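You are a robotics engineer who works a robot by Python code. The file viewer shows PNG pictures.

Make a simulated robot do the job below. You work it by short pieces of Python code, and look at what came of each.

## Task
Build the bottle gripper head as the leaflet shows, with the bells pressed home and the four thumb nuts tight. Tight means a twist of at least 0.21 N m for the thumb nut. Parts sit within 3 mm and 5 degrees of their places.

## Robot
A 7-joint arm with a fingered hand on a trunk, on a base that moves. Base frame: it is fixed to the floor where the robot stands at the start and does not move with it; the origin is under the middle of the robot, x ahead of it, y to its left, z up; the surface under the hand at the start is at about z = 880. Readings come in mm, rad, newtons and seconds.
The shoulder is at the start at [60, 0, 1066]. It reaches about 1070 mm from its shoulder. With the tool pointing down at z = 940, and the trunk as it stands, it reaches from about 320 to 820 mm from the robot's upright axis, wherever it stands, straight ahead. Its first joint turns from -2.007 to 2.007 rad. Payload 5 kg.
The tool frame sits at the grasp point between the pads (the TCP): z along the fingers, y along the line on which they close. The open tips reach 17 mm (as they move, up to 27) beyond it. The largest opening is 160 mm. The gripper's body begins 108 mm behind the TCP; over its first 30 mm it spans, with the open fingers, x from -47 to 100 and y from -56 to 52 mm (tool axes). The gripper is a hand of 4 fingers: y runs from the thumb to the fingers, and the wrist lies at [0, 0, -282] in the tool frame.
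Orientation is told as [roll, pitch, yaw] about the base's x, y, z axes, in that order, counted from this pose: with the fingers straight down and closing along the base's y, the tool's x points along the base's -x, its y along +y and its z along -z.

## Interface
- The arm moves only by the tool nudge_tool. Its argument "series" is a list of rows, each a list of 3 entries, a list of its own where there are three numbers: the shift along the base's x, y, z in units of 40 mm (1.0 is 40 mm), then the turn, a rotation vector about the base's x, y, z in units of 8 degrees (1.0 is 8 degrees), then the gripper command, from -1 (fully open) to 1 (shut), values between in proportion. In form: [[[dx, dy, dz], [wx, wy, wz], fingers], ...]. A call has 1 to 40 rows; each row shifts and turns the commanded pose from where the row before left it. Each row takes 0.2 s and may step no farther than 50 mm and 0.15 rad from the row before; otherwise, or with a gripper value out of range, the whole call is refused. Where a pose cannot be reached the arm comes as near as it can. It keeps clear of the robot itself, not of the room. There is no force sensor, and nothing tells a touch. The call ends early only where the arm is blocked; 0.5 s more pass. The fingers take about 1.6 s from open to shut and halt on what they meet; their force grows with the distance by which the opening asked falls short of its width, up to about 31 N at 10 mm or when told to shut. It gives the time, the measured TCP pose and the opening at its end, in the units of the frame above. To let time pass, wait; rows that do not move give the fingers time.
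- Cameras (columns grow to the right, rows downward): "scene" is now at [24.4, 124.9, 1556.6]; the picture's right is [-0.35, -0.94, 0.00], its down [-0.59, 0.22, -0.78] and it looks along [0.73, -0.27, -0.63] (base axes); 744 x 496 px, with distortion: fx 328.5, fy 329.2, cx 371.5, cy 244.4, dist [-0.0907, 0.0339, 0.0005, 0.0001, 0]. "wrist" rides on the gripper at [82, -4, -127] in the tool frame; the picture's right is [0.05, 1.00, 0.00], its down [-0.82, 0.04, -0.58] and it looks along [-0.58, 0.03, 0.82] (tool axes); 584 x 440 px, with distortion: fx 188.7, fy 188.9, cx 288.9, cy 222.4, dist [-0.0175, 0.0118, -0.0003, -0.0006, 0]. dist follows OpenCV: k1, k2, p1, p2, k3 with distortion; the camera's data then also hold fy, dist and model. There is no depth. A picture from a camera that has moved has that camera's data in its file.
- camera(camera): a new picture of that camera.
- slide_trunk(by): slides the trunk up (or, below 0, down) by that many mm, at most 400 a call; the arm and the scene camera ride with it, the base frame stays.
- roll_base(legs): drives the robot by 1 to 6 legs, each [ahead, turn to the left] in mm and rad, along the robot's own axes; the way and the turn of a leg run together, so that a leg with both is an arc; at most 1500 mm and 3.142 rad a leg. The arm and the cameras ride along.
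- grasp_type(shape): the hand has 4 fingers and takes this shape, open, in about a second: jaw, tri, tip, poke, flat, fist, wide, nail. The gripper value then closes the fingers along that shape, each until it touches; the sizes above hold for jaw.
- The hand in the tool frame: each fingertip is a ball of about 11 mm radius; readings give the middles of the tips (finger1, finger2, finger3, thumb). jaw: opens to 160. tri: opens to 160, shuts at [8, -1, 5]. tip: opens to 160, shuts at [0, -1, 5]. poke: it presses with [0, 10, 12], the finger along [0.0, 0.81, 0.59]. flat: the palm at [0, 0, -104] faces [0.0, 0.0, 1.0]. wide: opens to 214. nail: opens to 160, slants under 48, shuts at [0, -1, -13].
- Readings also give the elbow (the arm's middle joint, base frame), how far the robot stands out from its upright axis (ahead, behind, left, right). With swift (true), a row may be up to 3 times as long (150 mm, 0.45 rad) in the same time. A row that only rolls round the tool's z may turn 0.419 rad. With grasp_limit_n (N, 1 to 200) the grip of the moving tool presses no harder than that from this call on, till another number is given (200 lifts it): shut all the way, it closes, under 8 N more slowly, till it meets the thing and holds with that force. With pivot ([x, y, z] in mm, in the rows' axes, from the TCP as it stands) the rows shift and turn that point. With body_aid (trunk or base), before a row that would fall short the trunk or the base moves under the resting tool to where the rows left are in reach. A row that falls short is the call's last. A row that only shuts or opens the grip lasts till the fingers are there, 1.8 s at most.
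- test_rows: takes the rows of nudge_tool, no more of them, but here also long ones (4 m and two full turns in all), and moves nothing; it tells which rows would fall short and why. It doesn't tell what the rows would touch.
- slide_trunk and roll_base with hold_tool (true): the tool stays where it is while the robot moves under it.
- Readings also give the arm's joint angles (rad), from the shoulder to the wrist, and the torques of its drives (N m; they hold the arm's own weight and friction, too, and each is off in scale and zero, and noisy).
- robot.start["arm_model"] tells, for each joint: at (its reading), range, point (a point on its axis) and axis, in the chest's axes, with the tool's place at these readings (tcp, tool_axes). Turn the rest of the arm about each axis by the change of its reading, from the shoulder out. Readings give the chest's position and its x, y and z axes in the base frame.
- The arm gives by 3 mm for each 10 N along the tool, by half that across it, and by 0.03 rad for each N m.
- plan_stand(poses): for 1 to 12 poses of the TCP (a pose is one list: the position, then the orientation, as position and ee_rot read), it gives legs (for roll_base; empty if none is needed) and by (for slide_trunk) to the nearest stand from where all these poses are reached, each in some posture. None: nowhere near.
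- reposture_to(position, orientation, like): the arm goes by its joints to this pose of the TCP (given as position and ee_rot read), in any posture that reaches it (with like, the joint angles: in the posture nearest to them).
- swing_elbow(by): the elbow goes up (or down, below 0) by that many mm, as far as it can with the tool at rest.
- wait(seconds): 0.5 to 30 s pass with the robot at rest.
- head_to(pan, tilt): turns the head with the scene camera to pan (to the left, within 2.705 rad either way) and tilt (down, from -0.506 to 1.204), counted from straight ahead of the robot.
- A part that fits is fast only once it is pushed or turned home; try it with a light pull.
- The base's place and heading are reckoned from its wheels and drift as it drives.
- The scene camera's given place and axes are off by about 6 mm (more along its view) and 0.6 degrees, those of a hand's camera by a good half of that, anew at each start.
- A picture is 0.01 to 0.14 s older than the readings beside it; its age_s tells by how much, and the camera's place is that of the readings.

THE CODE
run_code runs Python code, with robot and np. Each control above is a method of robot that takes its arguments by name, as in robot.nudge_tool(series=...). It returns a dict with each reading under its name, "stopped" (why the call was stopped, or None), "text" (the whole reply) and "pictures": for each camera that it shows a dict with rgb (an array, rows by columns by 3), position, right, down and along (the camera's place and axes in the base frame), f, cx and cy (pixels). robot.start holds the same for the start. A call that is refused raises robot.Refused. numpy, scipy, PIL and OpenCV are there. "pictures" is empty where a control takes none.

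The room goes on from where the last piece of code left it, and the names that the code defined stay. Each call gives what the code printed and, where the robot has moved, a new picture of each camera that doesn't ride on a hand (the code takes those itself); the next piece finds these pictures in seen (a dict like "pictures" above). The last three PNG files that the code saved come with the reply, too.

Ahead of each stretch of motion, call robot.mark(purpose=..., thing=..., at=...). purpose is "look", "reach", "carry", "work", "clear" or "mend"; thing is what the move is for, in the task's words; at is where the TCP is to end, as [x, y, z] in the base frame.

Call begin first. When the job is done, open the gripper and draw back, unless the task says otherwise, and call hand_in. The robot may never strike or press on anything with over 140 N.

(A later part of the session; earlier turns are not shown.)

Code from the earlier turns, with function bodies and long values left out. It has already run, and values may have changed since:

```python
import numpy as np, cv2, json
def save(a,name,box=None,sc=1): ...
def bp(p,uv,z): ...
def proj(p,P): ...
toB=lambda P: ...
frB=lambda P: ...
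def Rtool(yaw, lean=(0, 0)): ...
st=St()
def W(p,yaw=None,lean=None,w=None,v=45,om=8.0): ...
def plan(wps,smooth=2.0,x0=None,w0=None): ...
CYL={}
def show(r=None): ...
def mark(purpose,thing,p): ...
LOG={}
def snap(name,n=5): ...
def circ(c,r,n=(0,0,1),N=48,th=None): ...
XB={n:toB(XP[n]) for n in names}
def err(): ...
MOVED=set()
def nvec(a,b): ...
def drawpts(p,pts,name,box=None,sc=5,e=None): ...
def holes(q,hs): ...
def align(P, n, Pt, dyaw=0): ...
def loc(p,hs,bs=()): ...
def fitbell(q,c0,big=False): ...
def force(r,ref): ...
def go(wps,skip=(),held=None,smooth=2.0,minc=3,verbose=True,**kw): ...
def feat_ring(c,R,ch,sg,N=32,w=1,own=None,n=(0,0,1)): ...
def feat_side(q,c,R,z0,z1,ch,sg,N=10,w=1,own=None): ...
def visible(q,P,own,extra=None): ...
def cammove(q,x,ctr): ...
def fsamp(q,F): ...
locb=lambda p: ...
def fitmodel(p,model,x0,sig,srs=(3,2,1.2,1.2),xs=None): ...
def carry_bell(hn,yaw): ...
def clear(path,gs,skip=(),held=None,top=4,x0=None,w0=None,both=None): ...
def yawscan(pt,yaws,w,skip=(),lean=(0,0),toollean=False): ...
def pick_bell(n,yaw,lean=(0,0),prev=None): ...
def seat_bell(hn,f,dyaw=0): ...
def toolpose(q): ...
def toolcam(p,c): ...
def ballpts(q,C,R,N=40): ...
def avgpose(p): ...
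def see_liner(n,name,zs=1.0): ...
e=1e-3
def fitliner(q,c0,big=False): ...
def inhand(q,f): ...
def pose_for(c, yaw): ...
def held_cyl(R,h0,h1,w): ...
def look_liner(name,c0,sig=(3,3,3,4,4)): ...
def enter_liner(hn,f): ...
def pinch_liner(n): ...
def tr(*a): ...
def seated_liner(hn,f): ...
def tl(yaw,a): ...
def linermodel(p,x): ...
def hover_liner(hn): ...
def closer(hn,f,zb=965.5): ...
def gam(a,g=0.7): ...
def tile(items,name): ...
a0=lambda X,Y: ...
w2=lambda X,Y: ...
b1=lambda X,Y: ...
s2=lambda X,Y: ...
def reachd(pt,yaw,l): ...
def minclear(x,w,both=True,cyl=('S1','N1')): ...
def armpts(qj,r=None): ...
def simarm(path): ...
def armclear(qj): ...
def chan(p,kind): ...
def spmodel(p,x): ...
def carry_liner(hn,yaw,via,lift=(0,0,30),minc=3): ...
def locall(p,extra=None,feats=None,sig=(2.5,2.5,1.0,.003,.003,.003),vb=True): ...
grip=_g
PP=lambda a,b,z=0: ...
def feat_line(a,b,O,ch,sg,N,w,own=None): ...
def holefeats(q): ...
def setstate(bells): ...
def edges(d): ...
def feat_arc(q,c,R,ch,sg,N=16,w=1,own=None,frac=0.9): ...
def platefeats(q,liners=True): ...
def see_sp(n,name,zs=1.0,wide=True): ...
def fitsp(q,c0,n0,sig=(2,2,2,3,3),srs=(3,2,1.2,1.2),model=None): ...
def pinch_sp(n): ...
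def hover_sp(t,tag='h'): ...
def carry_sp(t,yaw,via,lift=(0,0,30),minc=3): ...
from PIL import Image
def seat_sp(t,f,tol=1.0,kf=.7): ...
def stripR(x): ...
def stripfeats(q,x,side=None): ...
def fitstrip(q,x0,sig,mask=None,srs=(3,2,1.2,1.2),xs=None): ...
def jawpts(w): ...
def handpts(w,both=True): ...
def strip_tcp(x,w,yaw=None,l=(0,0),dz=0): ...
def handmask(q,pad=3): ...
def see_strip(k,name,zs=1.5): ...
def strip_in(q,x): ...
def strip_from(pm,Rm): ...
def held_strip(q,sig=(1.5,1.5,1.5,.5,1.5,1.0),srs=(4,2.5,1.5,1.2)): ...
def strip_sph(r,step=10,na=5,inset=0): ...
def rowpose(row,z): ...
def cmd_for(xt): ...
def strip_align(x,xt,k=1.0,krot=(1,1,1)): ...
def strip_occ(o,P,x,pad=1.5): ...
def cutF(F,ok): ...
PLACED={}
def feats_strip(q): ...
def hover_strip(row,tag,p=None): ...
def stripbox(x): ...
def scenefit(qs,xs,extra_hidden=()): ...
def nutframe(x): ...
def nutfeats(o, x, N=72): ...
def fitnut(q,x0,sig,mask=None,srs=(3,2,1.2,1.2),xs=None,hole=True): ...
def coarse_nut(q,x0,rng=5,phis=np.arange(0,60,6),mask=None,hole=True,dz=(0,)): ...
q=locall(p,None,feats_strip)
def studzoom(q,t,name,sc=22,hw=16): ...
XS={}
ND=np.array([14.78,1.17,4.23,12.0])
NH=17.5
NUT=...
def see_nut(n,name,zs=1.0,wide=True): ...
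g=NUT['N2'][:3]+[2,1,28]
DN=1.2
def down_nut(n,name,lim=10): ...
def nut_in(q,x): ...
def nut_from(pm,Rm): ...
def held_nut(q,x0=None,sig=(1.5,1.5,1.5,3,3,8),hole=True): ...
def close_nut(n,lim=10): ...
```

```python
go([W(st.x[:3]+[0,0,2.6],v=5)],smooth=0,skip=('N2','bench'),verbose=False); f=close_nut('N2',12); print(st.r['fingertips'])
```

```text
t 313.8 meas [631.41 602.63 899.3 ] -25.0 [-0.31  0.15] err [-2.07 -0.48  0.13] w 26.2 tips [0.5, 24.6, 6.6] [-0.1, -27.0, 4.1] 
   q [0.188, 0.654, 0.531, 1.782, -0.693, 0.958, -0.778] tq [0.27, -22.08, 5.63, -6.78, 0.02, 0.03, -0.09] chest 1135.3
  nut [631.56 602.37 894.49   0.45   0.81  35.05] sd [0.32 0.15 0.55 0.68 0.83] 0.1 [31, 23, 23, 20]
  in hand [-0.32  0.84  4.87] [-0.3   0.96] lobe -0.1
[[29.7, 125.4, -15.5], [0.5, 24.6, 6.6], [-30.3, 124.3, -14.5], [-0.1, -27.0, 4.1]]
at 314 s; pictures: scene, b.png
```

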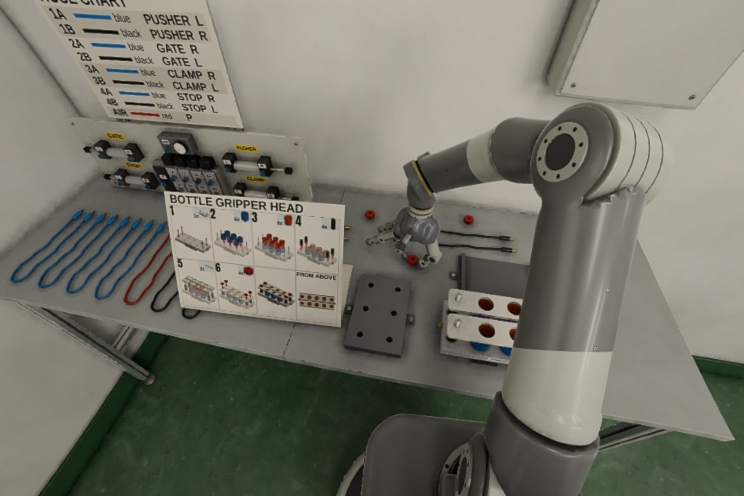

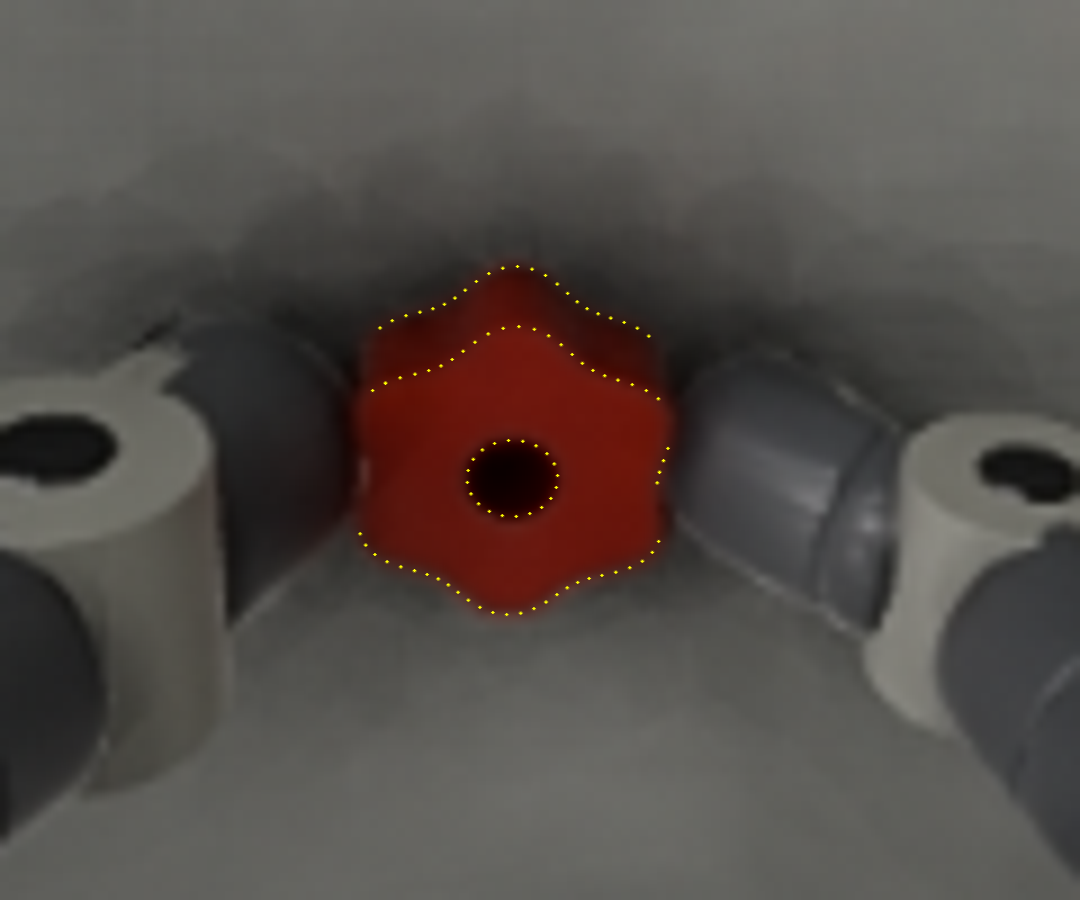

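```python
mark("carry","thumb nut",np.r_[XS['Tfl'][:2],1026])
go([W(st.x[:3]+[0,0,14],v=6)],smooth=0.7,skip=('bench',),verbose=False); show(); print(st.r['fingertips'])
p=snap('N2l',5); q=avgpose(p); f=held_nut(q); drawpts(q,f['pts'],'b.png',(230,160,350,260),9)
```

```text
t 314.9 meas [631.16 600.14 913.7 ] -25.0 [-0.29  0.2 ] err [-2.31 -2.96  0.53] w 27.5 tips [-1.0, 23.1, 6.1] [-0.6, -25.9, 4.0] 
   q [0.195, 0.632, 0.539, 1.778, -0.686, 0.988, -0.799] tq [-0.09, -22.1, 5.59, -7.32, 0.01, 0.07, -0.06] chest 1135.3
[[29.2, 104.1, 0.6], [-1.0, 23.1, 6.1], [-29.7, 99.9, 2.8], [-0.6, -25.9, 4.0]]
  nut [631.62 601.11 909.09   0.17   0.45  35.67] sd [0.3  0.14 0.52 0.68 0.82] 0.1 [34, 21, 24, 20]
  in hand [-0.47  0.74  4.53] [-0.24  0.4 ] lobe -0.7
at 315 s; pictures: scene, b.png
```

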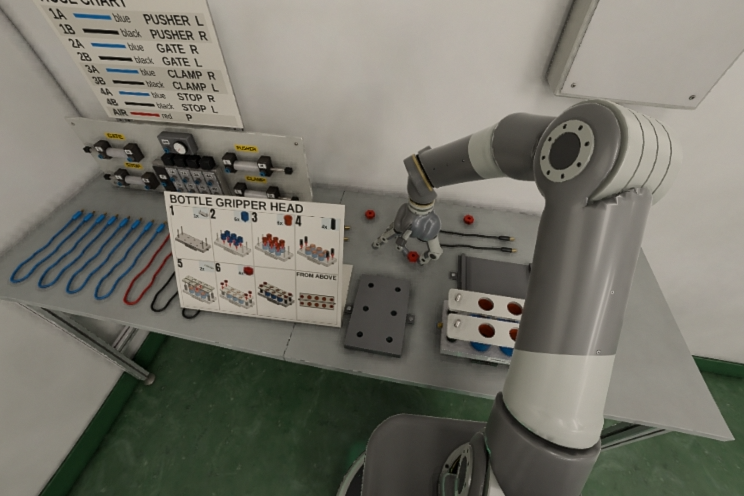

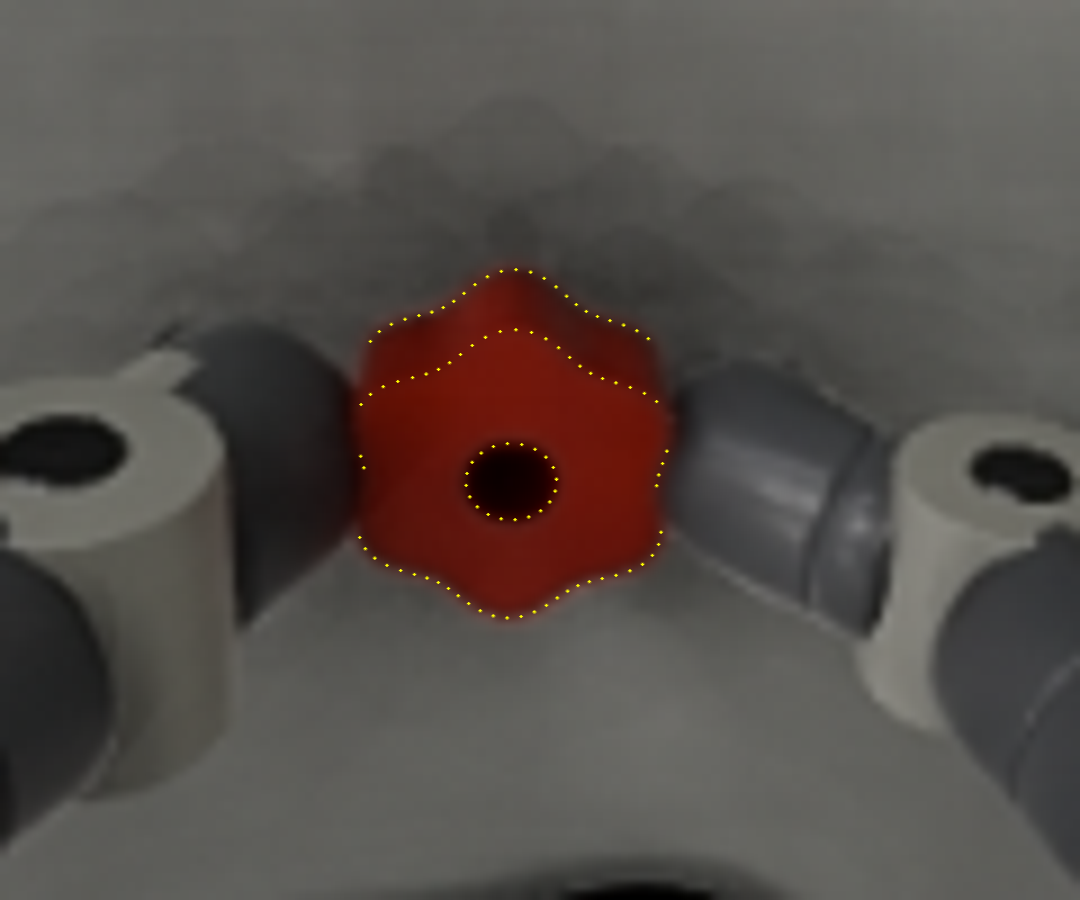

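```python
def hover_nut(t,tag,draw=True):
    ex=np.array([np.r_[st.hc-st.hn*h,19] for h in(2,10)])
    p=snap('n'+t+tag,5); q=locall(p,ex,feats_top); q['r']=p['r']; f=held_nut(q); f['et']=toolpose(q)[0]-st.x[:3]; f['m']=f['tip']-XS[t]; f['q']=q; print('  miss',f['m'],'et',f['et'])
    if draw: drawpts(q,np.vstack([q['pts'],f['pts']]),'a.png',(130,20,450,290),4.4)
    return f
def feats_top(q):
    out=[]
    for x in PLACED.values():
        for F in stripfeats(q,x):
            ok=np.ones(len(F['P']),bool); Rm=stripR(x); b=(F['P']-x[:3])@Rm[:,1]; a=(F['P']-x[:3])@Rm[:,0]
            if np.hypot(a,np.abs(b)-128).max()<6: continue
            out.append({**F,'sg':0 if F['sg']==-1 else F['sg'],'own':tuple(k for k in CYL if k[0] in 'ils')})
    return out
PLACED['n'][:4]=[393.5,368.03,982.2,-1.12]; PLACED['f'][:4]=[457.47,366.85,982.2,-1.37]
def carry_nut(t,yaw,via,off=(3.3,1.6,1.8),skip=('bench',)):
    g=XS[t]+[0,0,6+NH]-Rtool(yaw)@st.hc+off; x=st.x[:3].copy()
    wps=via+[W(g+[4,2,16],yaw,(0,0),v=30),W(g+[0,0,7],v=12),W(g,v=6)]; pa,ga=plan(wps); Q=simarm(pa); print('q end',Q[-1],[min(armclear(q).values()) for q in Q[::3]])
    if abs(Q[-1][6])>2.93: raise RuntimeError('q7')
    go(wps,held=held_cyl(16,0,18,28),skip=skip); show(); return hover_nut(t,'h')
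f=carry_nut('Tfl',55,[W(st.x[:3]+[0,0,25],v=20),W([590,570,1000],-5),W([510,520,1050],35)])
```

```text
q end [ 0.85 -0.04  0.89  2.25 -0.25  1.07 -2.75] [188, 222, 265, 306, 333, 331]
rows 16 [('Tfl', (7.3, 15, [6.0, 7.0, 16.0])), ('Pf', (28.4, 15, [-7.0, 7.0, 16.0])), ('Tnl', (31.6, 15, [30.0, 94.0, 5.0]))]
t 318.3 meas [ 462.57  493.96 1031.1 ] 54.93 [ 0.19 -0.13] err [-1.54 -0.68 -1.93] w 27.5 tips [-1.0, 23.1, 6.1] [-0.6, -25.9, 4.0] 
   q [0.829, -0.037, 0.873, 2.257, -0.248, 1.068, -2.744] tq [-0.54, -7.54, -0.69, -7.93, -0.14, 0.26, 0.02] chest 1135.0
  loc [ 0.57 -0.55 -0.09] [-0.58  2.58  0.43] sd [0.14 0.11 0.17] 0.12 [23, 30, 10, 8, 33, 32, 31, 33, 36, 36]
  nut [ 461.91  493.31 1026.99    0.61   -0.3    55.72] sd [0.18 0.27 0.51 0.78 0.7 ] 0.09 [33, 24, 24, 20]
  in hand [-0.31  0.71  4.06] [-0.04 -0.19] lobe -0.9
  miss [ 1.24 -0.46  6.3 ] et [-1.78 -2.02 -1.98]
at 318 s; pictures: scene, a.png
```

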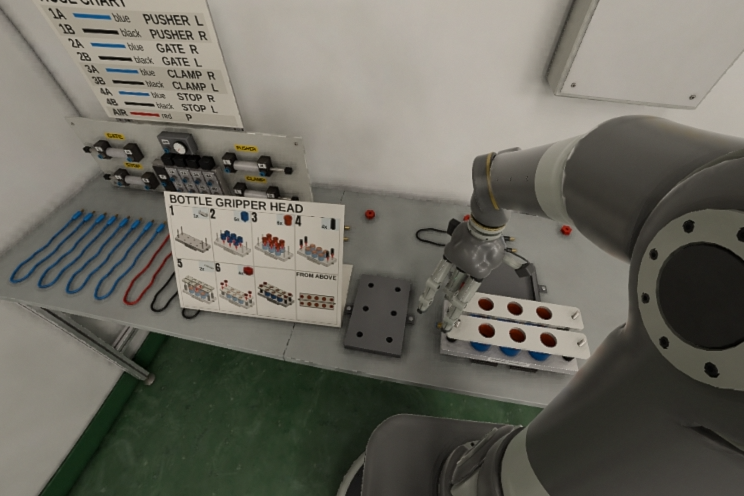

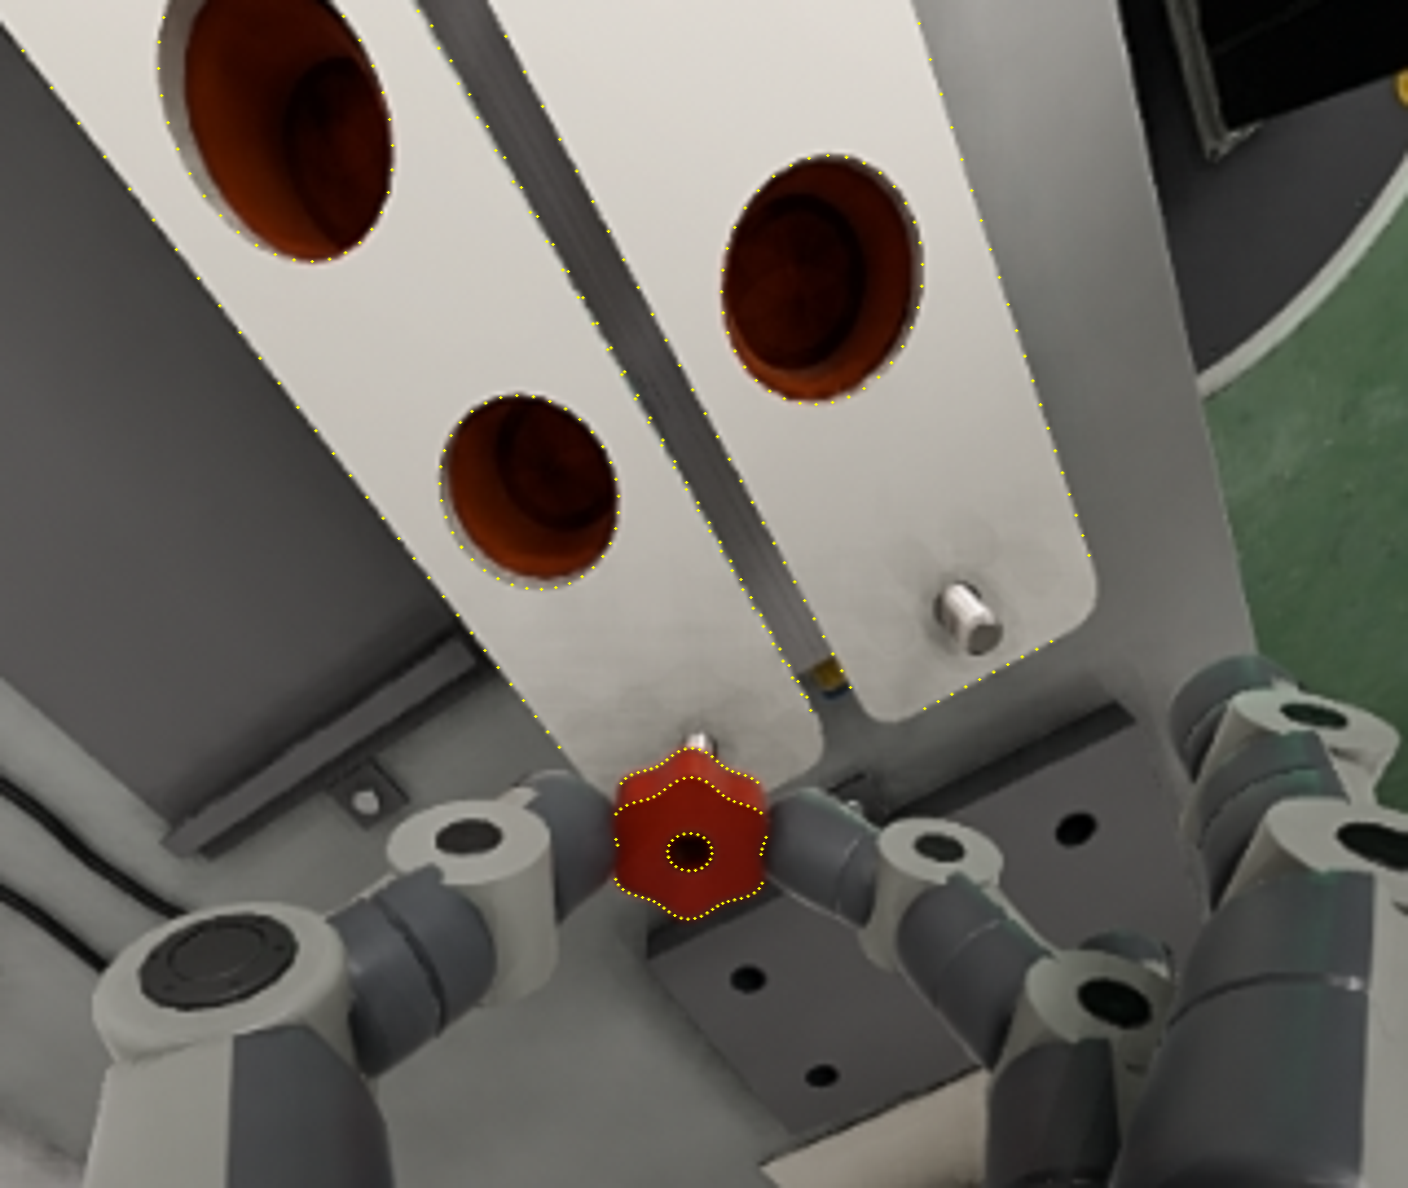

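```python
m=f['m']; go([W(st.x[:3]+[-m[0]*.85,-m[1]*.85,2-m[2]],v=4)],smooth=0.6,verbose=False); show(); f=hover_nut('Tfl','h2'); q=f['q']
def studzoom(q,t,name,sc=22,hw=16):
    a=proj(q,XS[t]-[0,0,8]); pts=np.vstack([proj(q,circ(XS[t],3.1,(0,0,1),24)),proj(q,circ(XS[t]-[0,0,21],4,(0,0,1),24))])
    box=(int(a[0])-hw,int(a[1])-hw,int(a[0])+hw,int(a[1])+hw); drawpts(q,pts,name,box,sc); return np.array(Image.open(name))
save(np.hstack([studzoom(q,'Tnl','/tmp/t1.png'),studzoom(q,'Tfl','/tmp/t2.png')]),'b.png')
```

```text
t 319.2 meas [ 461.02  493.9  1028.3 ] 54.81 [ 0.14 -0.1 ] err [-2.04 -1.15 -0.44] w 27.5 tips [-1.0, 23.1, 6.1] [-0.6, -25.9, 4.0] 
   q [0.829, -0.033, 0.873, 2.262, -0.25, 1.058, -2.737] tq [-0.55, -6.88, -0.59, -7.69, -0.17, 0.05, -0.02] chest 1135.0
  loc [ 1.19 -2.1  -0.92] [ 0.66  2.88 -0.96] sd [0.13 0.1  0.17] 0.19 [23, 30, 10, 7, 33, 31, 31, 32, 36, 35]
  nut [ 460.85  492.96 1024.53    0.88   -0.07   55.71] sd [0.18 0.27 0.51 0.77 0.7 ] 0.1 [35, 23, 23, 20]
  in hand [-0.17  0.69  3.84] [-0.32 -0.28] lobe -1.0
  miss [ 0.1  -0.88  3.83] et [-1.72 -2.63 -0.37]
at 319 s; pictures: scene, t1.png, t2.png, b.png
```

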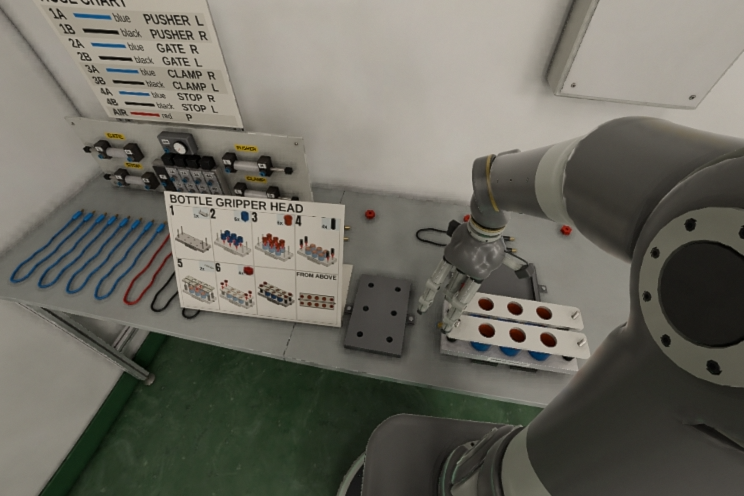

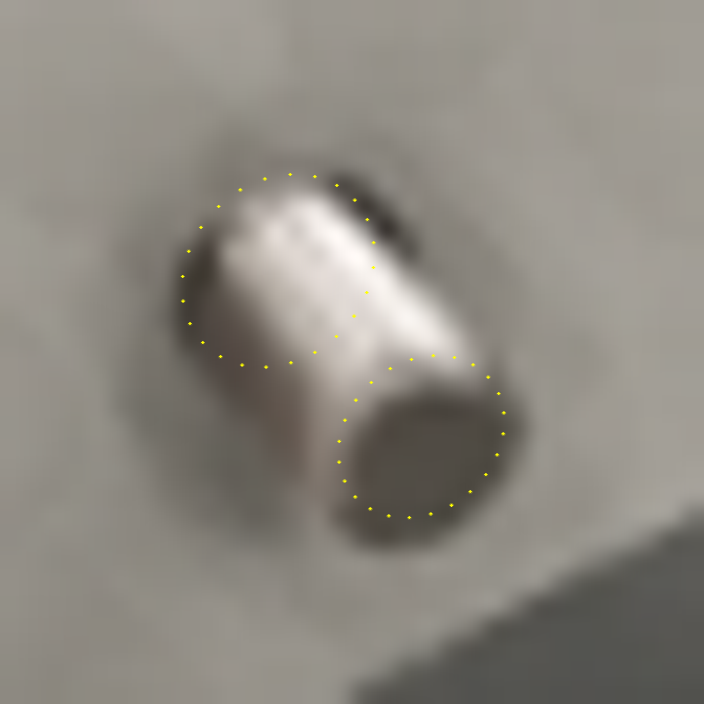

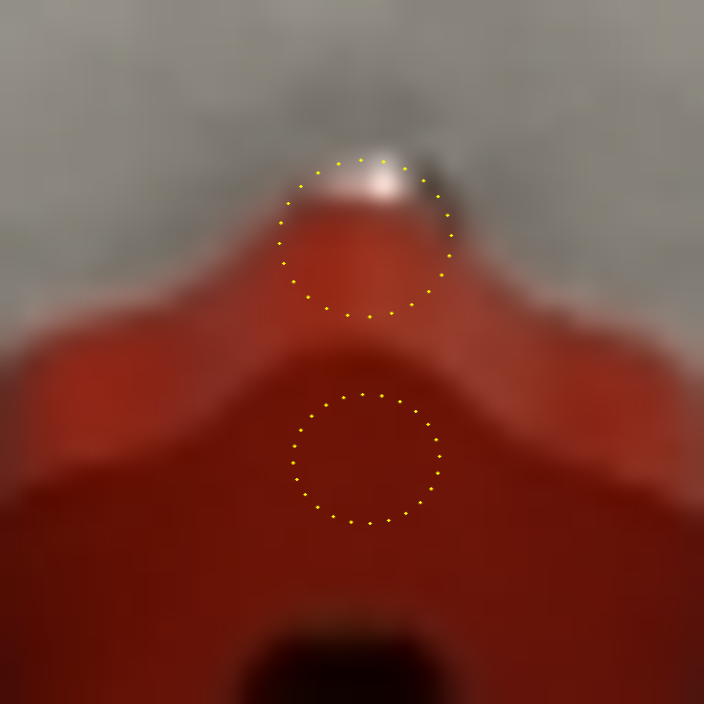

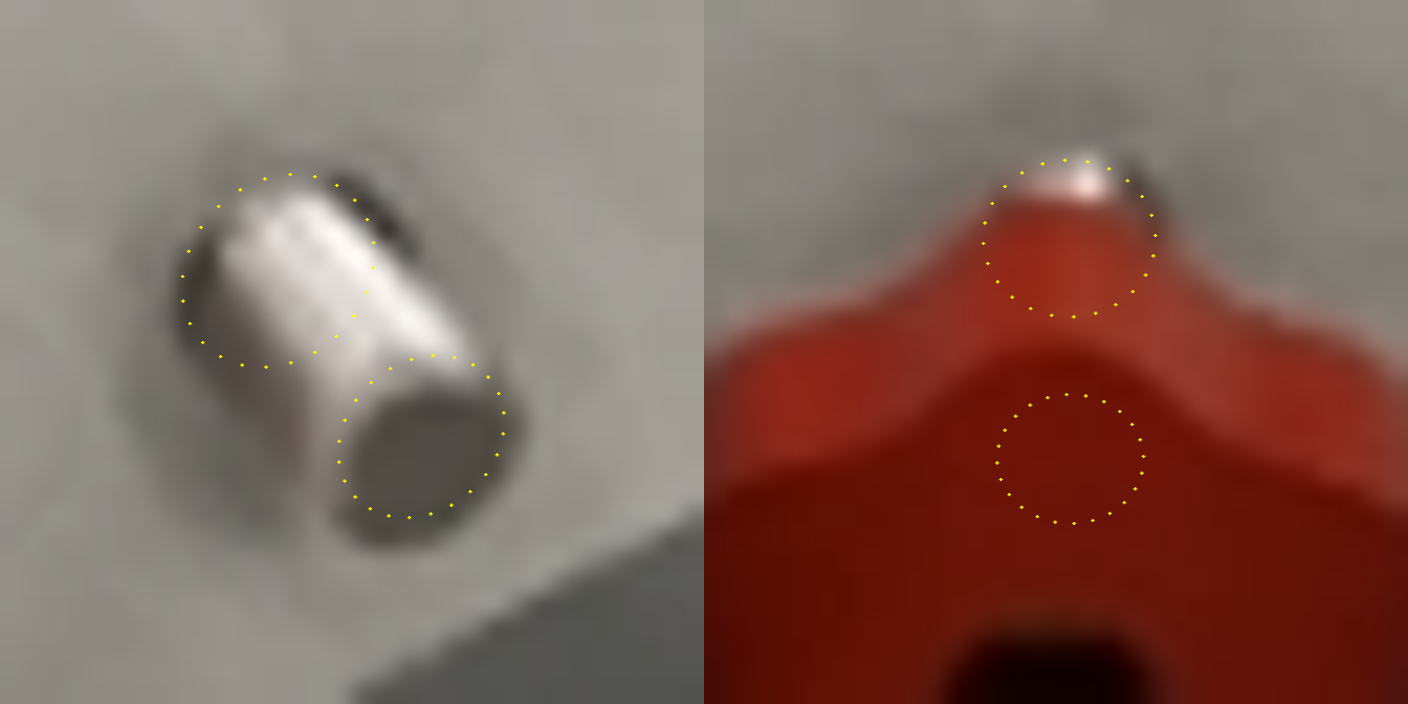

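```python
XS['Tnl']+=[0,0.5,0]; XS['Tfl']+=[-0.1,0.45,0]; ref=st.r; x=st.x[:3].copy()
go([W(x+[0,1.1,-1.5],v=2),W(x+[0,1.1,-6.0],v=2)],smooth=0.4,verbose=False); show(); print(force(st.r,ref)); f=hover_nut('Tfl','i')
```

```text
t 320.2 meas [ 461.46  495.12 1021.9 ] 54.81 [ 0.23 -0.17] err [-1.6  -1.02 -0.84] w 27.5 tips [-1.0, 23.1, 6.1] [-0.6, -25.9, 4.0] 
   q [0.824, -0.021, 0.876, 2.271, -0.255, 1.038, -2.716] tq [-0.32, -7.64, -0.74, -7.93, -0.11, 0.11, -0.01] chest 1135.0
[-1.1  -0.6   2.82]
  loc [ 0.1  -1.02 -0.6 ] [ 0.8   3.98 -0.63] sd [0.12 0.09 0.17] 0.19 [22, 29, 10, 5, 34, 29, 31, 32, 32, 36]
  nut [ 460.55  493.92 1018.69    0.44    0.07   55.67] sd [0.18 0.26 0.5  0.77 0.69] 0.09 [35, 23, 23, 20]
  in hand [-0.2   0.71  3.91] [-0.24  0.1 ] lobe -0.9
  miss [ 0.04 -0.41 -2.01] et [-2.02 -2.81 -0.14]
at 320 s; pictures: scene, a.png
```

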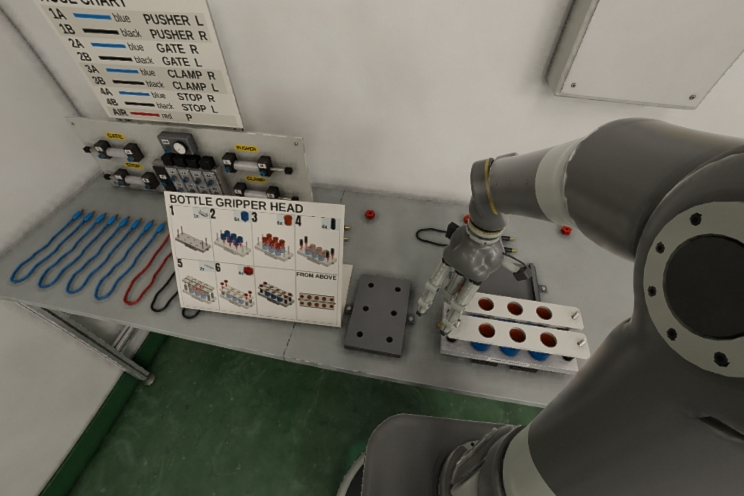

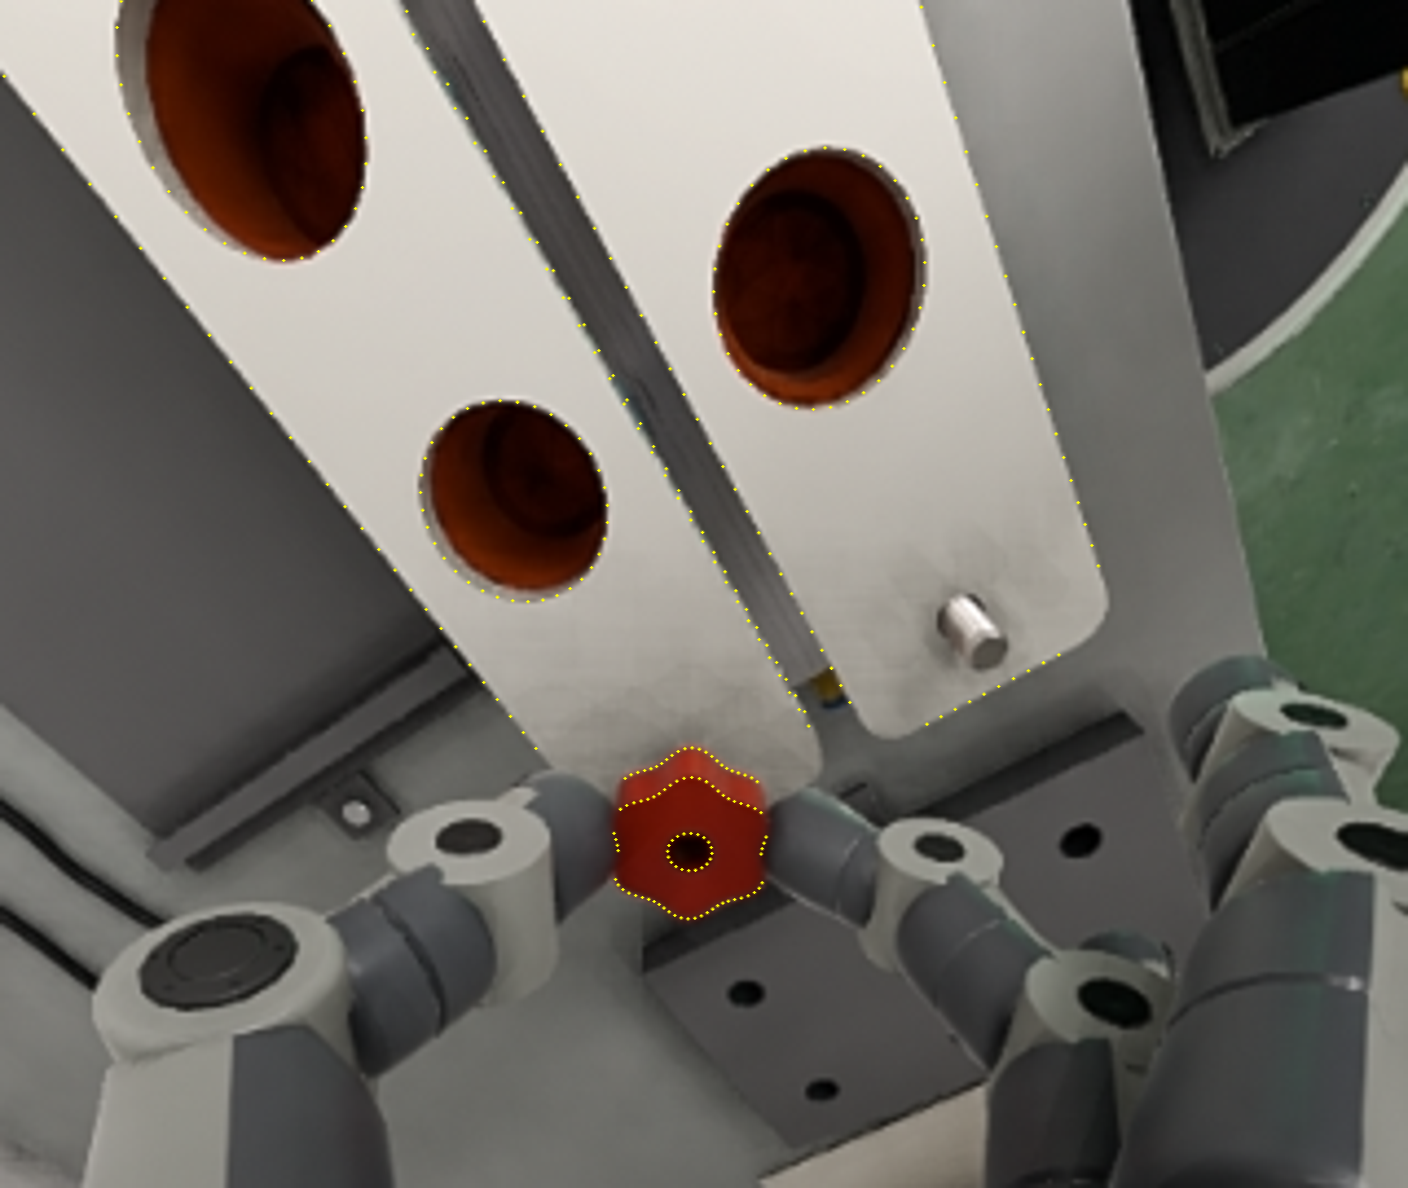

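```python
def feed(t,f,step=2.5,nmax=6):
    ez0=f['et'][2]; hz=st.hc[2]
    for k in range(nmax):
        go([W(st.x[:3]+[0,0,-step],v=2.5)],smooth=0,verbose=False); F=force(st.r,ref); f=hover_nut(t,'f%d'%k); print(k,'force',F,'err',err())
        if (f['et'][2]-ez0)+(hz-st.hc[2])>1.4 and F[2]<0.5 or F[2]<-3: break
    return f
f=feed('Tfl',f,nmax=3)
```

```text
Traceback (most recent call last):
  File "code142", line 7, in <module>
    f=feed('Tfl',f,nmax=3)
  File "code142", line 4, in feed
    go([W(st.x[:3]+[0,0,-step],v=2.5)],smooth=0,verbose=False); F=force(st.r,ref); f=hover_nut(t,'f%d'%k); print(k,'force',F,'err',err())
    ~~^^^^^^^^^^^^^^^^^^^^^^^^^^^^^^^^^^^^^^^^^^^^^^^^^^^^^^^^
  File "code28", line 5, in go
    if c[0][1][0]<minc: raise RuntimeError('too close')
                        ^^^^^^^^^^^^^^^^^^^^^^^^^^^^^^^
RuntimeError: too close
at 320 s; pictures: none, as the robot has not moved
```

```python
def feed(t,f,step=2.5,nmax=6):
    ez0=f['et'][2]; hz=st.hc[2]
    for k in range(nmax):
        go([W(st.x[:3]+[0,0,-step],v=2.5)],smooth=0,verbose=False,skip=(t,)); F=force(st.r,ref); f=hover_nut(t,'f%d'%k); print(k,'force',F,'err',err())
        if (f['et'][2]-ez0)+(hz-st.hc[2])>1.4 and F[2]<0.5 or F[2]<-3: break
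    return f
f=feed('Tfl',f,nmax=3)
```

```text
loc [-0.49 -1.03  0.71] [1.03 4.3  0.36] sd [0.11 0.09 0.16] 0.19 [22, 29, 10, 35, 29, 31, 30, 30, 34]
  nut [ 460.35  493.2  1015.46   -0.66   -2.26   55.94] sd [0.18 0.26 0.49 0.8  0.72] 0.09 [34, 24, 24, 20]
  in hand [0.01 0.81 3.75] [ 2.37 -0.26] lobe -1.2
  miss [ 0.17 -0.42 -5.22] et [-2.02 -3.42 -1.03]
0 force [-2.19 -0.75  4.35] err [-3.18 -2.15 -1.84]
  loc [ 0.08 -1.89  0.09] [0.94 3.43 0.71] sd [0.1  0.09 0.17] 0.19 [22, 29, 10, 33, 28, 30, 30, 29, 35]
  nut [ 460.44  493.49 1013.2    -0.6    -2.21   56.06] sd [0.18 0.26 0.5  0.8  0.72] 0.09 [35, 23, 23, 20]
  in hand [-0.05  0.76  3.89] [ 2.28 -0.26] lobe -1.3
  miss [ 0.25 -0.15 -7.49] et [-1.99 -3.14 -0.66]
1 force [-2.58 -0.62  4.07] err [-2.2  -0.34 -1.44]
  loc [ 0.24 -1.49  0.46] [0.97 3.2  0.75] sd [0.1  0.08 0.16] 0.19 [21, 29, 10, 34, 29, 30, 30, 29, 34]
  nut [ 461.38  493.92 1010.51   -0.18   -0.94   55.89] sd [0.18 0.26 0.5  0.78 0.7 ] 0.1 [35, 23, 23, 20]
  in hand [-0.05  0.84  3.82] [1.  0.1] lobe -1.1
  miss [  1.05  -0.1  -10.18] et [-0.99 -2.76 -0.91]
2 force [-2.45 -0.32  4.02] err [-1.23 -1.5  -0.74]
at 322 s; pictures: scene, a.png
```

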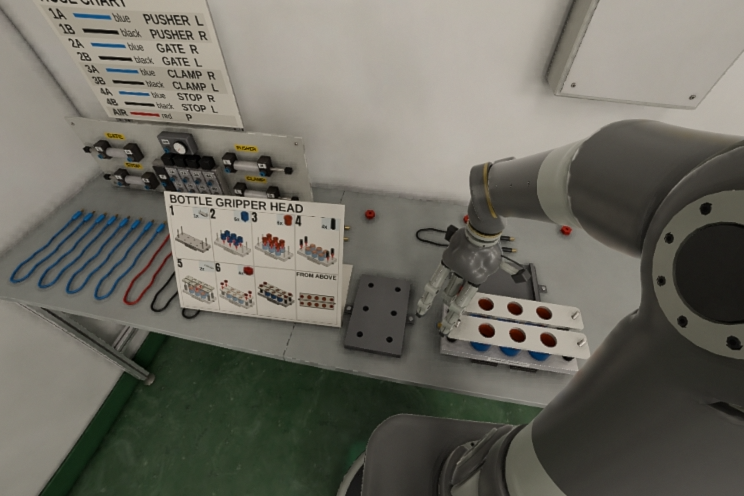

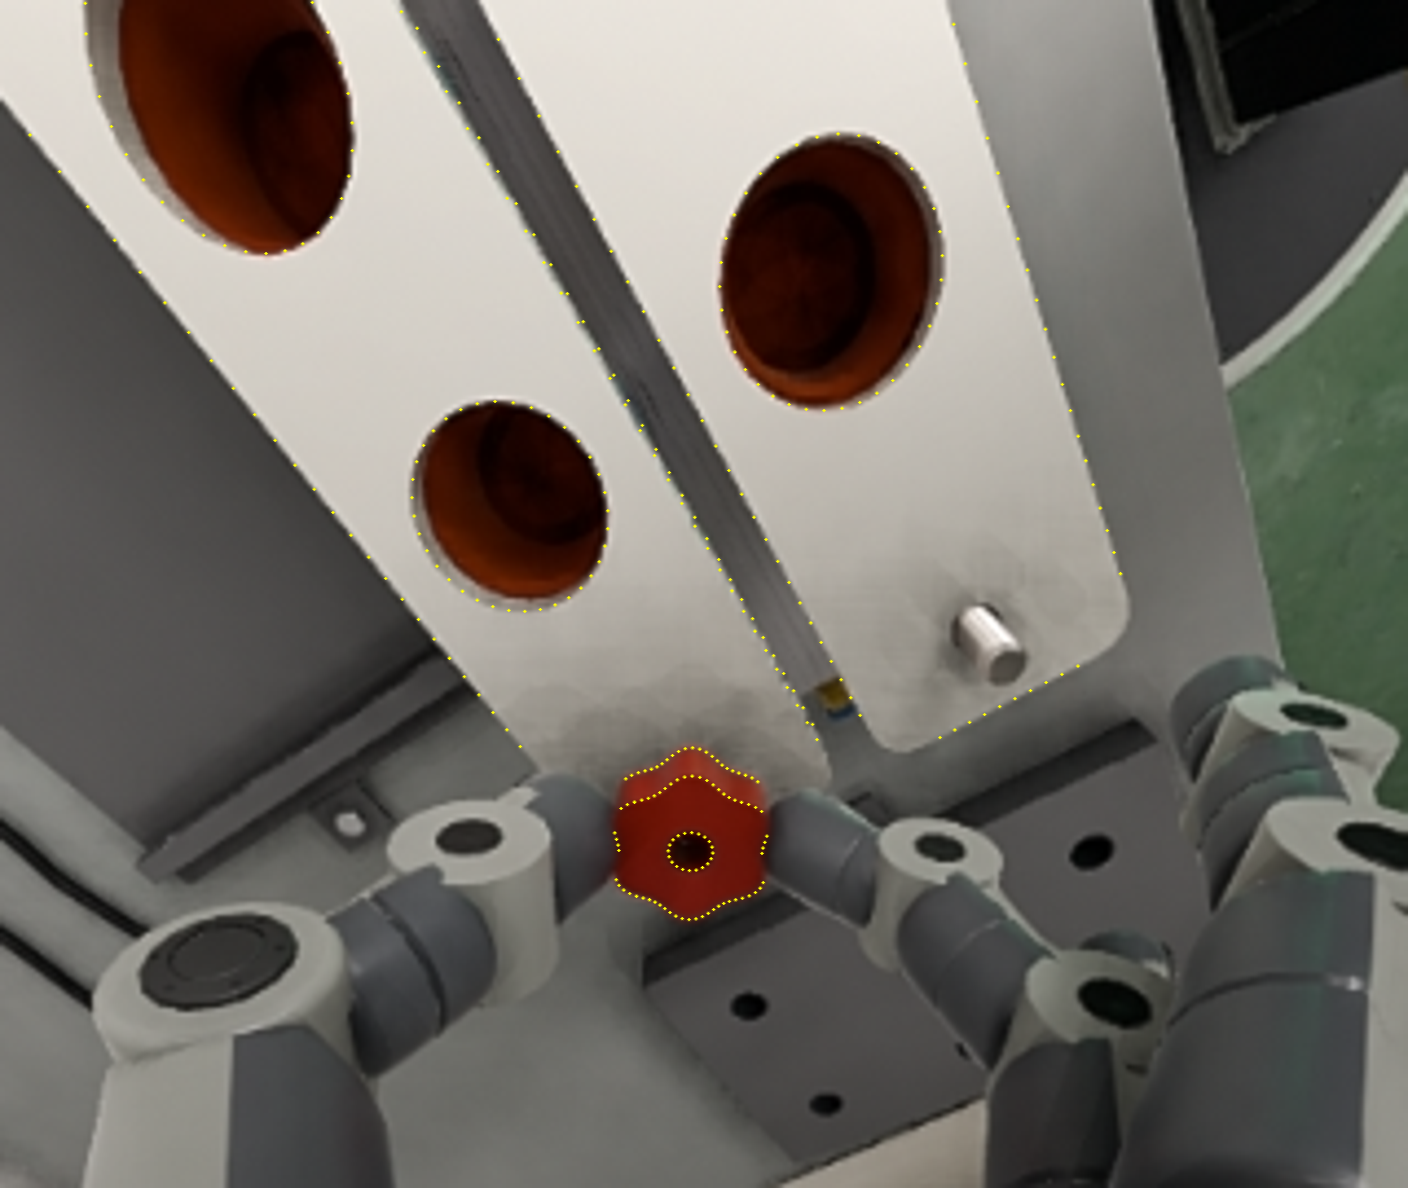

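```python
ref=st.r
def feed(t,f,step=2.5,nmax=6):
    ez0=f['et'][2]; hz=st.hc[2]
    for k in range(nmax):
        go([W(st.x[:3]+[0,0,-step],v=2.5)],smooth=0,verbose=False,skip=(t,),minc=0); F=force(st.r,ref); f=hover_nut(t,'f%d'%k); print(k,'force',F,'err',err())
        if (f['et'][2]-ez0)+(hz-st.hc[2])>1.3 or F[2]<-4: break
    return f
f=feed('Tfl',f,nmax=4)
```

```text
loc [ 0.49 -1.93  0.65] [0.37 3.71 0.1 ] sd [0.1  0.08 0.16] 0.2 [21, 28, 10, 34, 30, 30, 30, 27, 34]
  nut [ 461.31  493.92 1008.69   -0.13   -1.28   56.18] sd [0.18 0.26 0.5  0.78 0.7 ] 0.01 [35, 23, 23, 20]
  in hand [-0.09  0.88  3.93] [ 1.23 -0.21] lobe -1.4
  miss [  0.97   0.   -12.01] et [-1.06 -2.82 -0.12]
0 force [ 1.2  -0.31 -1.28] err [-2.16 -1.19  0.06]
  loc [-0.2  -0.87  0.43] [0.35 4.08 0.61] sd [0.09 0.07 0.16] 0.18 [21, 28, 10, 33, 28, 30, 29, 27, 36]
  nut [ 461.25  493.81 1005.38   -0.07   -1.07   55.94] sd [0.18 0.27 0.5  0.83 0.75] 0.1 [35, 23, 23, 19]
  in hand [0.   0.89 3.8 ] [ 1.05 -0.05] lobe -1.2
  miss [  0.89  -0.17 -15.32] et [-1.05 -2.85 -1.06]
1 force [-0.67 -0.18  2.4 ] err [-1.62 -0.6   0.66]
  loc [ 0.94 -0.83 -0.02] [ 1.02  3.98 -1.91] sd [0.09 0.07 0.16] 0.19 [21, 28, 10, 33, 27, 30, 29, 27, 35]
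  nut [ 460.8   494.45 1002.69    0.21   -0.09   56.49] sd [0.18 0.27 0.51 0.8  0.73] 0.09 [35, 23, 23, 16]
  in hand [0.01 1.05 3.7 ] [0.08 0.28] lobe -1.7
  miss [  0.36   0.17 -18.01] et [-1.37 -2.3  -1.35]
2 force [-1.   -0.18  2.35] err [-1.94  0.38 -1.24]
  loc [ 0.02 -0.63 -0.37] [ 1.2   3.5  -1.86] sd [0.08 0.07 0.16] 0.19 [21, 28, 10, 33, 23, 30, 28, 26, 35]
  nut [ 460.82  494.45 1002.78    0.38   -0.14   56.55] sd [0.18 0.27 0.5  0.79 0.72] 0.09 [35, 23, 23, 16]
  in hand [0.08 1.14 2.97] [-0.02  0.02] lobe -1.8
  miss [  0.32   0.18 -17.91] et [-1.25 -2.29  0.51]
3 force [ 1.25 -0.19 -4.55] err [-2.1  -0.83  0.16]
at 324 s; pictures: scene, a.png
```

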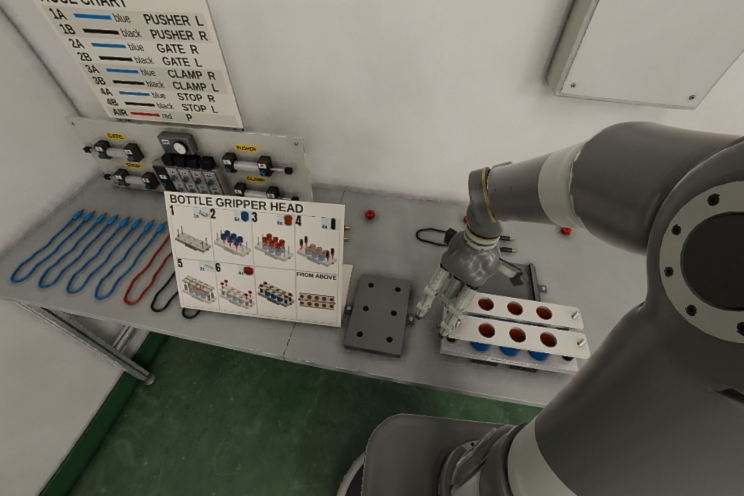

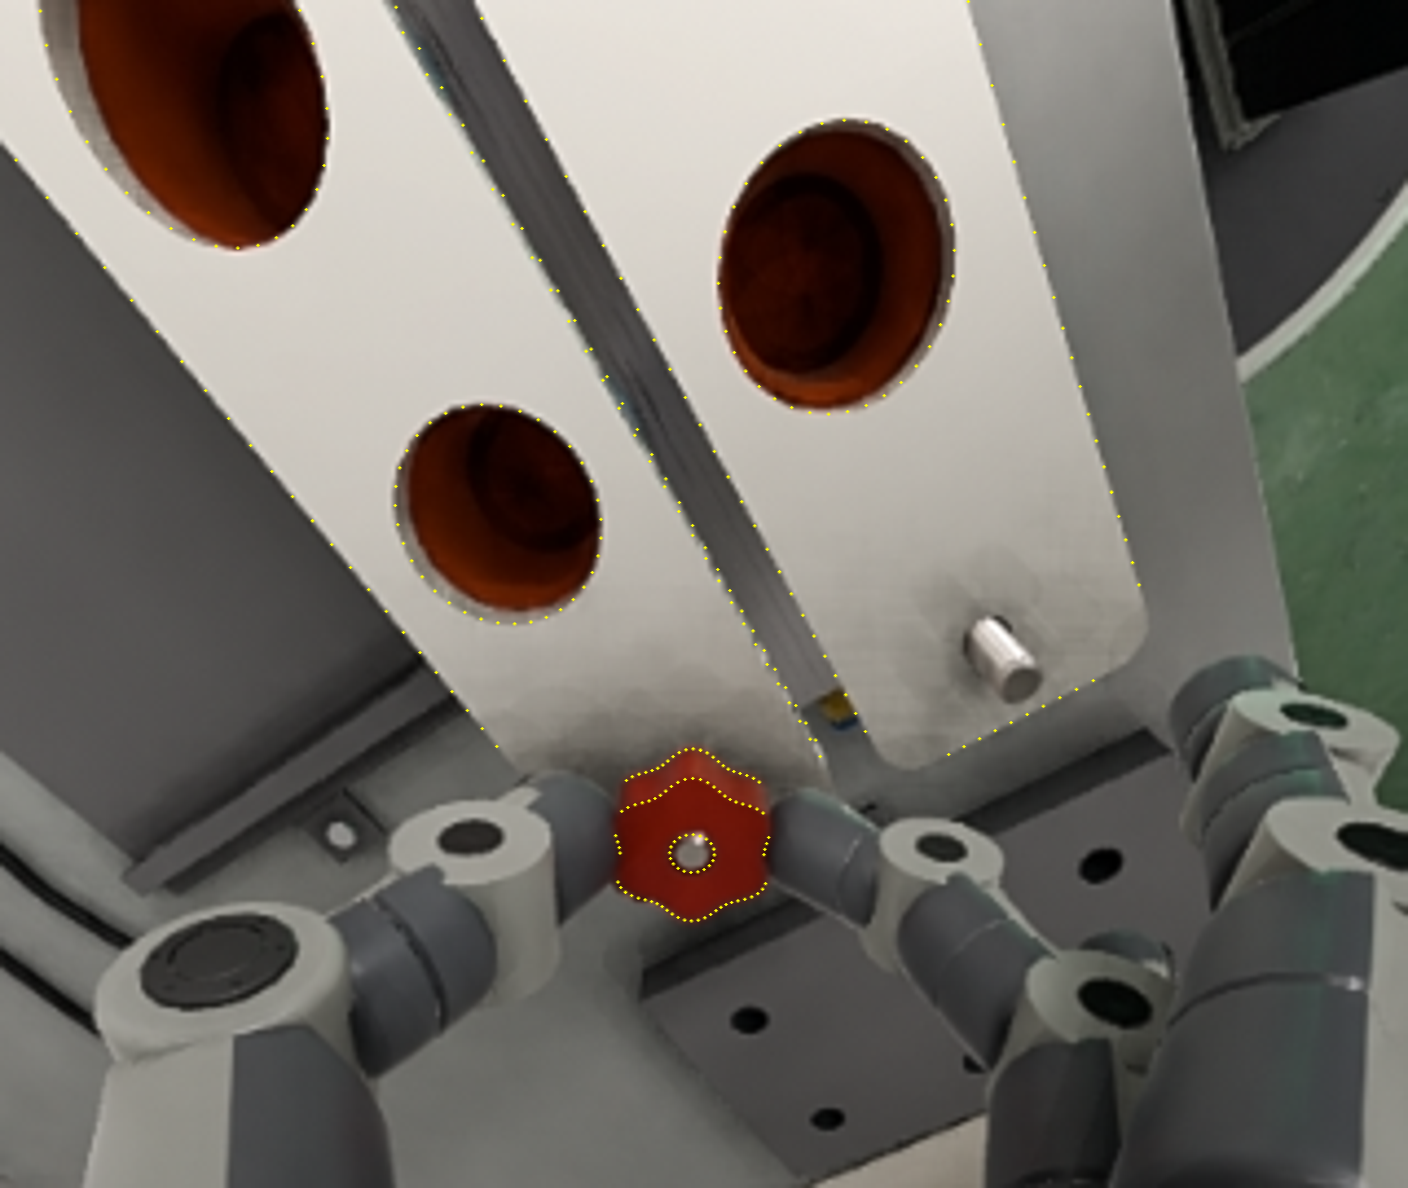

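```python
def rollrows(dyaw,d=(0,0,0),w=None,rate=23.5,ramp=(0.5,)):
    w=st.w if w is None else w; n=max(int(np.ceil((abs(dyaw)/rate)-2*sum(ramp))),0); wt=np.r_[ramp,np.ones(n),ramp[::-1]]; wt/=wt.sum()
    return [[(frB(np.array(d,float)*k)/40).tolist(),[0,0,dyaw*k/8],float(np.clip(1-w/80,-1,1))] for k in wt]
def griprow(w): return [[[0,0,0],[0,0,0],float(np.clip(1-w/80,-1,1))]]
def send(rows,**kw):
    r=robot.nudge_tool(series=rows,**kw); st.r=r
    for a in rows: st.x[:3]+=toB(np.array(a[0])*40); st.x[3]+=a[1][2]*8
    st.w=round((1-rows[-1][2])*80,3)
    if r['stopped'] or 'short' in r['text']: print('!!',r['text']); raise RuntimeError('stopped')
    return r
st.x=np.array(st.x,float); print(st.x, toB(frB(np.array([1.,2,3]))))
for y in range(55,-246,-30):
    xx=st.x.copy(); xx[3]=y; xx[2]-=0; print(y,[(k,v[0]) for k,v in clear([xx],[27],skip=('Tfl',),x0=xx,w0=27,both=True,top=3)],end=' | ')
mark("work","thumb nut",st.x[:3]-[0,0,1]); ref=st.r
d=Rtool(st.x[3])@[0.05,0.9,0]; 
try: r=send(rollrows(-120,d+[0,0,0],rate=15))
except robot.Refused as ex: print('refused',ex)
show(); print(st.r['fingertips'],force(st.r,ref)); f=hover_nut('Tfl','t1')
```

```text
[ 463.06  496.14 1005.24   55.      0.      0.  ] [1. 2. 3.]
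55 [('Pf', 5.9), ('Pn', 9.9), ('sTfl', 16.4)] | 25 [('Pf', 5.9), ('sTfl', 17.2), ('Pn', 23.3)] | -5 [('Pf', 5.9), ('sTfl', 16.4), ('lHfl', 21.2)] | -35 [('Pf', 5.9), ('sTfl', 15.9), ('Pn', 18.6)] | -65 [('Pf', 5.9), ('Pn', 12.1), ('sTfl', 15.8)] | -95 [('Pf', 5.9), ('Pn', 10.5), ('sTfl', 16.1)] | -125 [('Pf', 5.9), ('Pn', 13.3), ('sTfl', 16.8)] | -155 [('Pf', 6.2), ('sTfl', 16.9), ('lHfl', 20.8)] | -185 [('Pf', 6.2), ('Pn', 7.6), ('sTfl', 16.1)] | -215 [('Pf', 6.2), ('Pn', 7.2), ('sTfl', 15.7)] | -245 [('Pf', 5.9), ('Pn', 7.2), ('Tnl', 13.1)] | t 326.0 meas [ 460.84  494.74 1005.1 ] -65.39 [-0.11 -0.18] err [-1.45 -1.88 -0.14] w 27.6 tips [-1.0, 23.1, 6.1] [-0.6, -25.9, 4.0] 
   q [0.695, 0.017, 0.759, 2.295, -0.271, 0.969, -0.562] tq [-1.85, -8.03, 0.92, -6.65, 0.86, 0.43, -0.06] chest 1135.0
[[30.7, 95.2, 5.4], [-1.0, 23.1, 6.1], [-30.1, 94.8, 5.0], [-0.6, -25.9, 4.0]] [-3.22  3.72  5.11]
  loc [ 0.02 -1.75  0.13] [2.32 0.81 3.71] sd [0.14 0.12 0.2 ] 0.1 [19, 10, 11, 42, 7, 18, 36, 24]
  nut [ 460.85  493.71 1002.42    0.74   -0.27   58.72] sd [0.19 0.3  0.53 1.07 0.76] 0.11 [35, 16, 23, 16]
  in hand [-0.56  1.08  3.28] [-0.33  0.85] lobe -3.9
  miss [  0.24  -0.52 -18.28] et [-2.67 -2.87  0.45]
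at 326 s; pictures: scene, a.png
```

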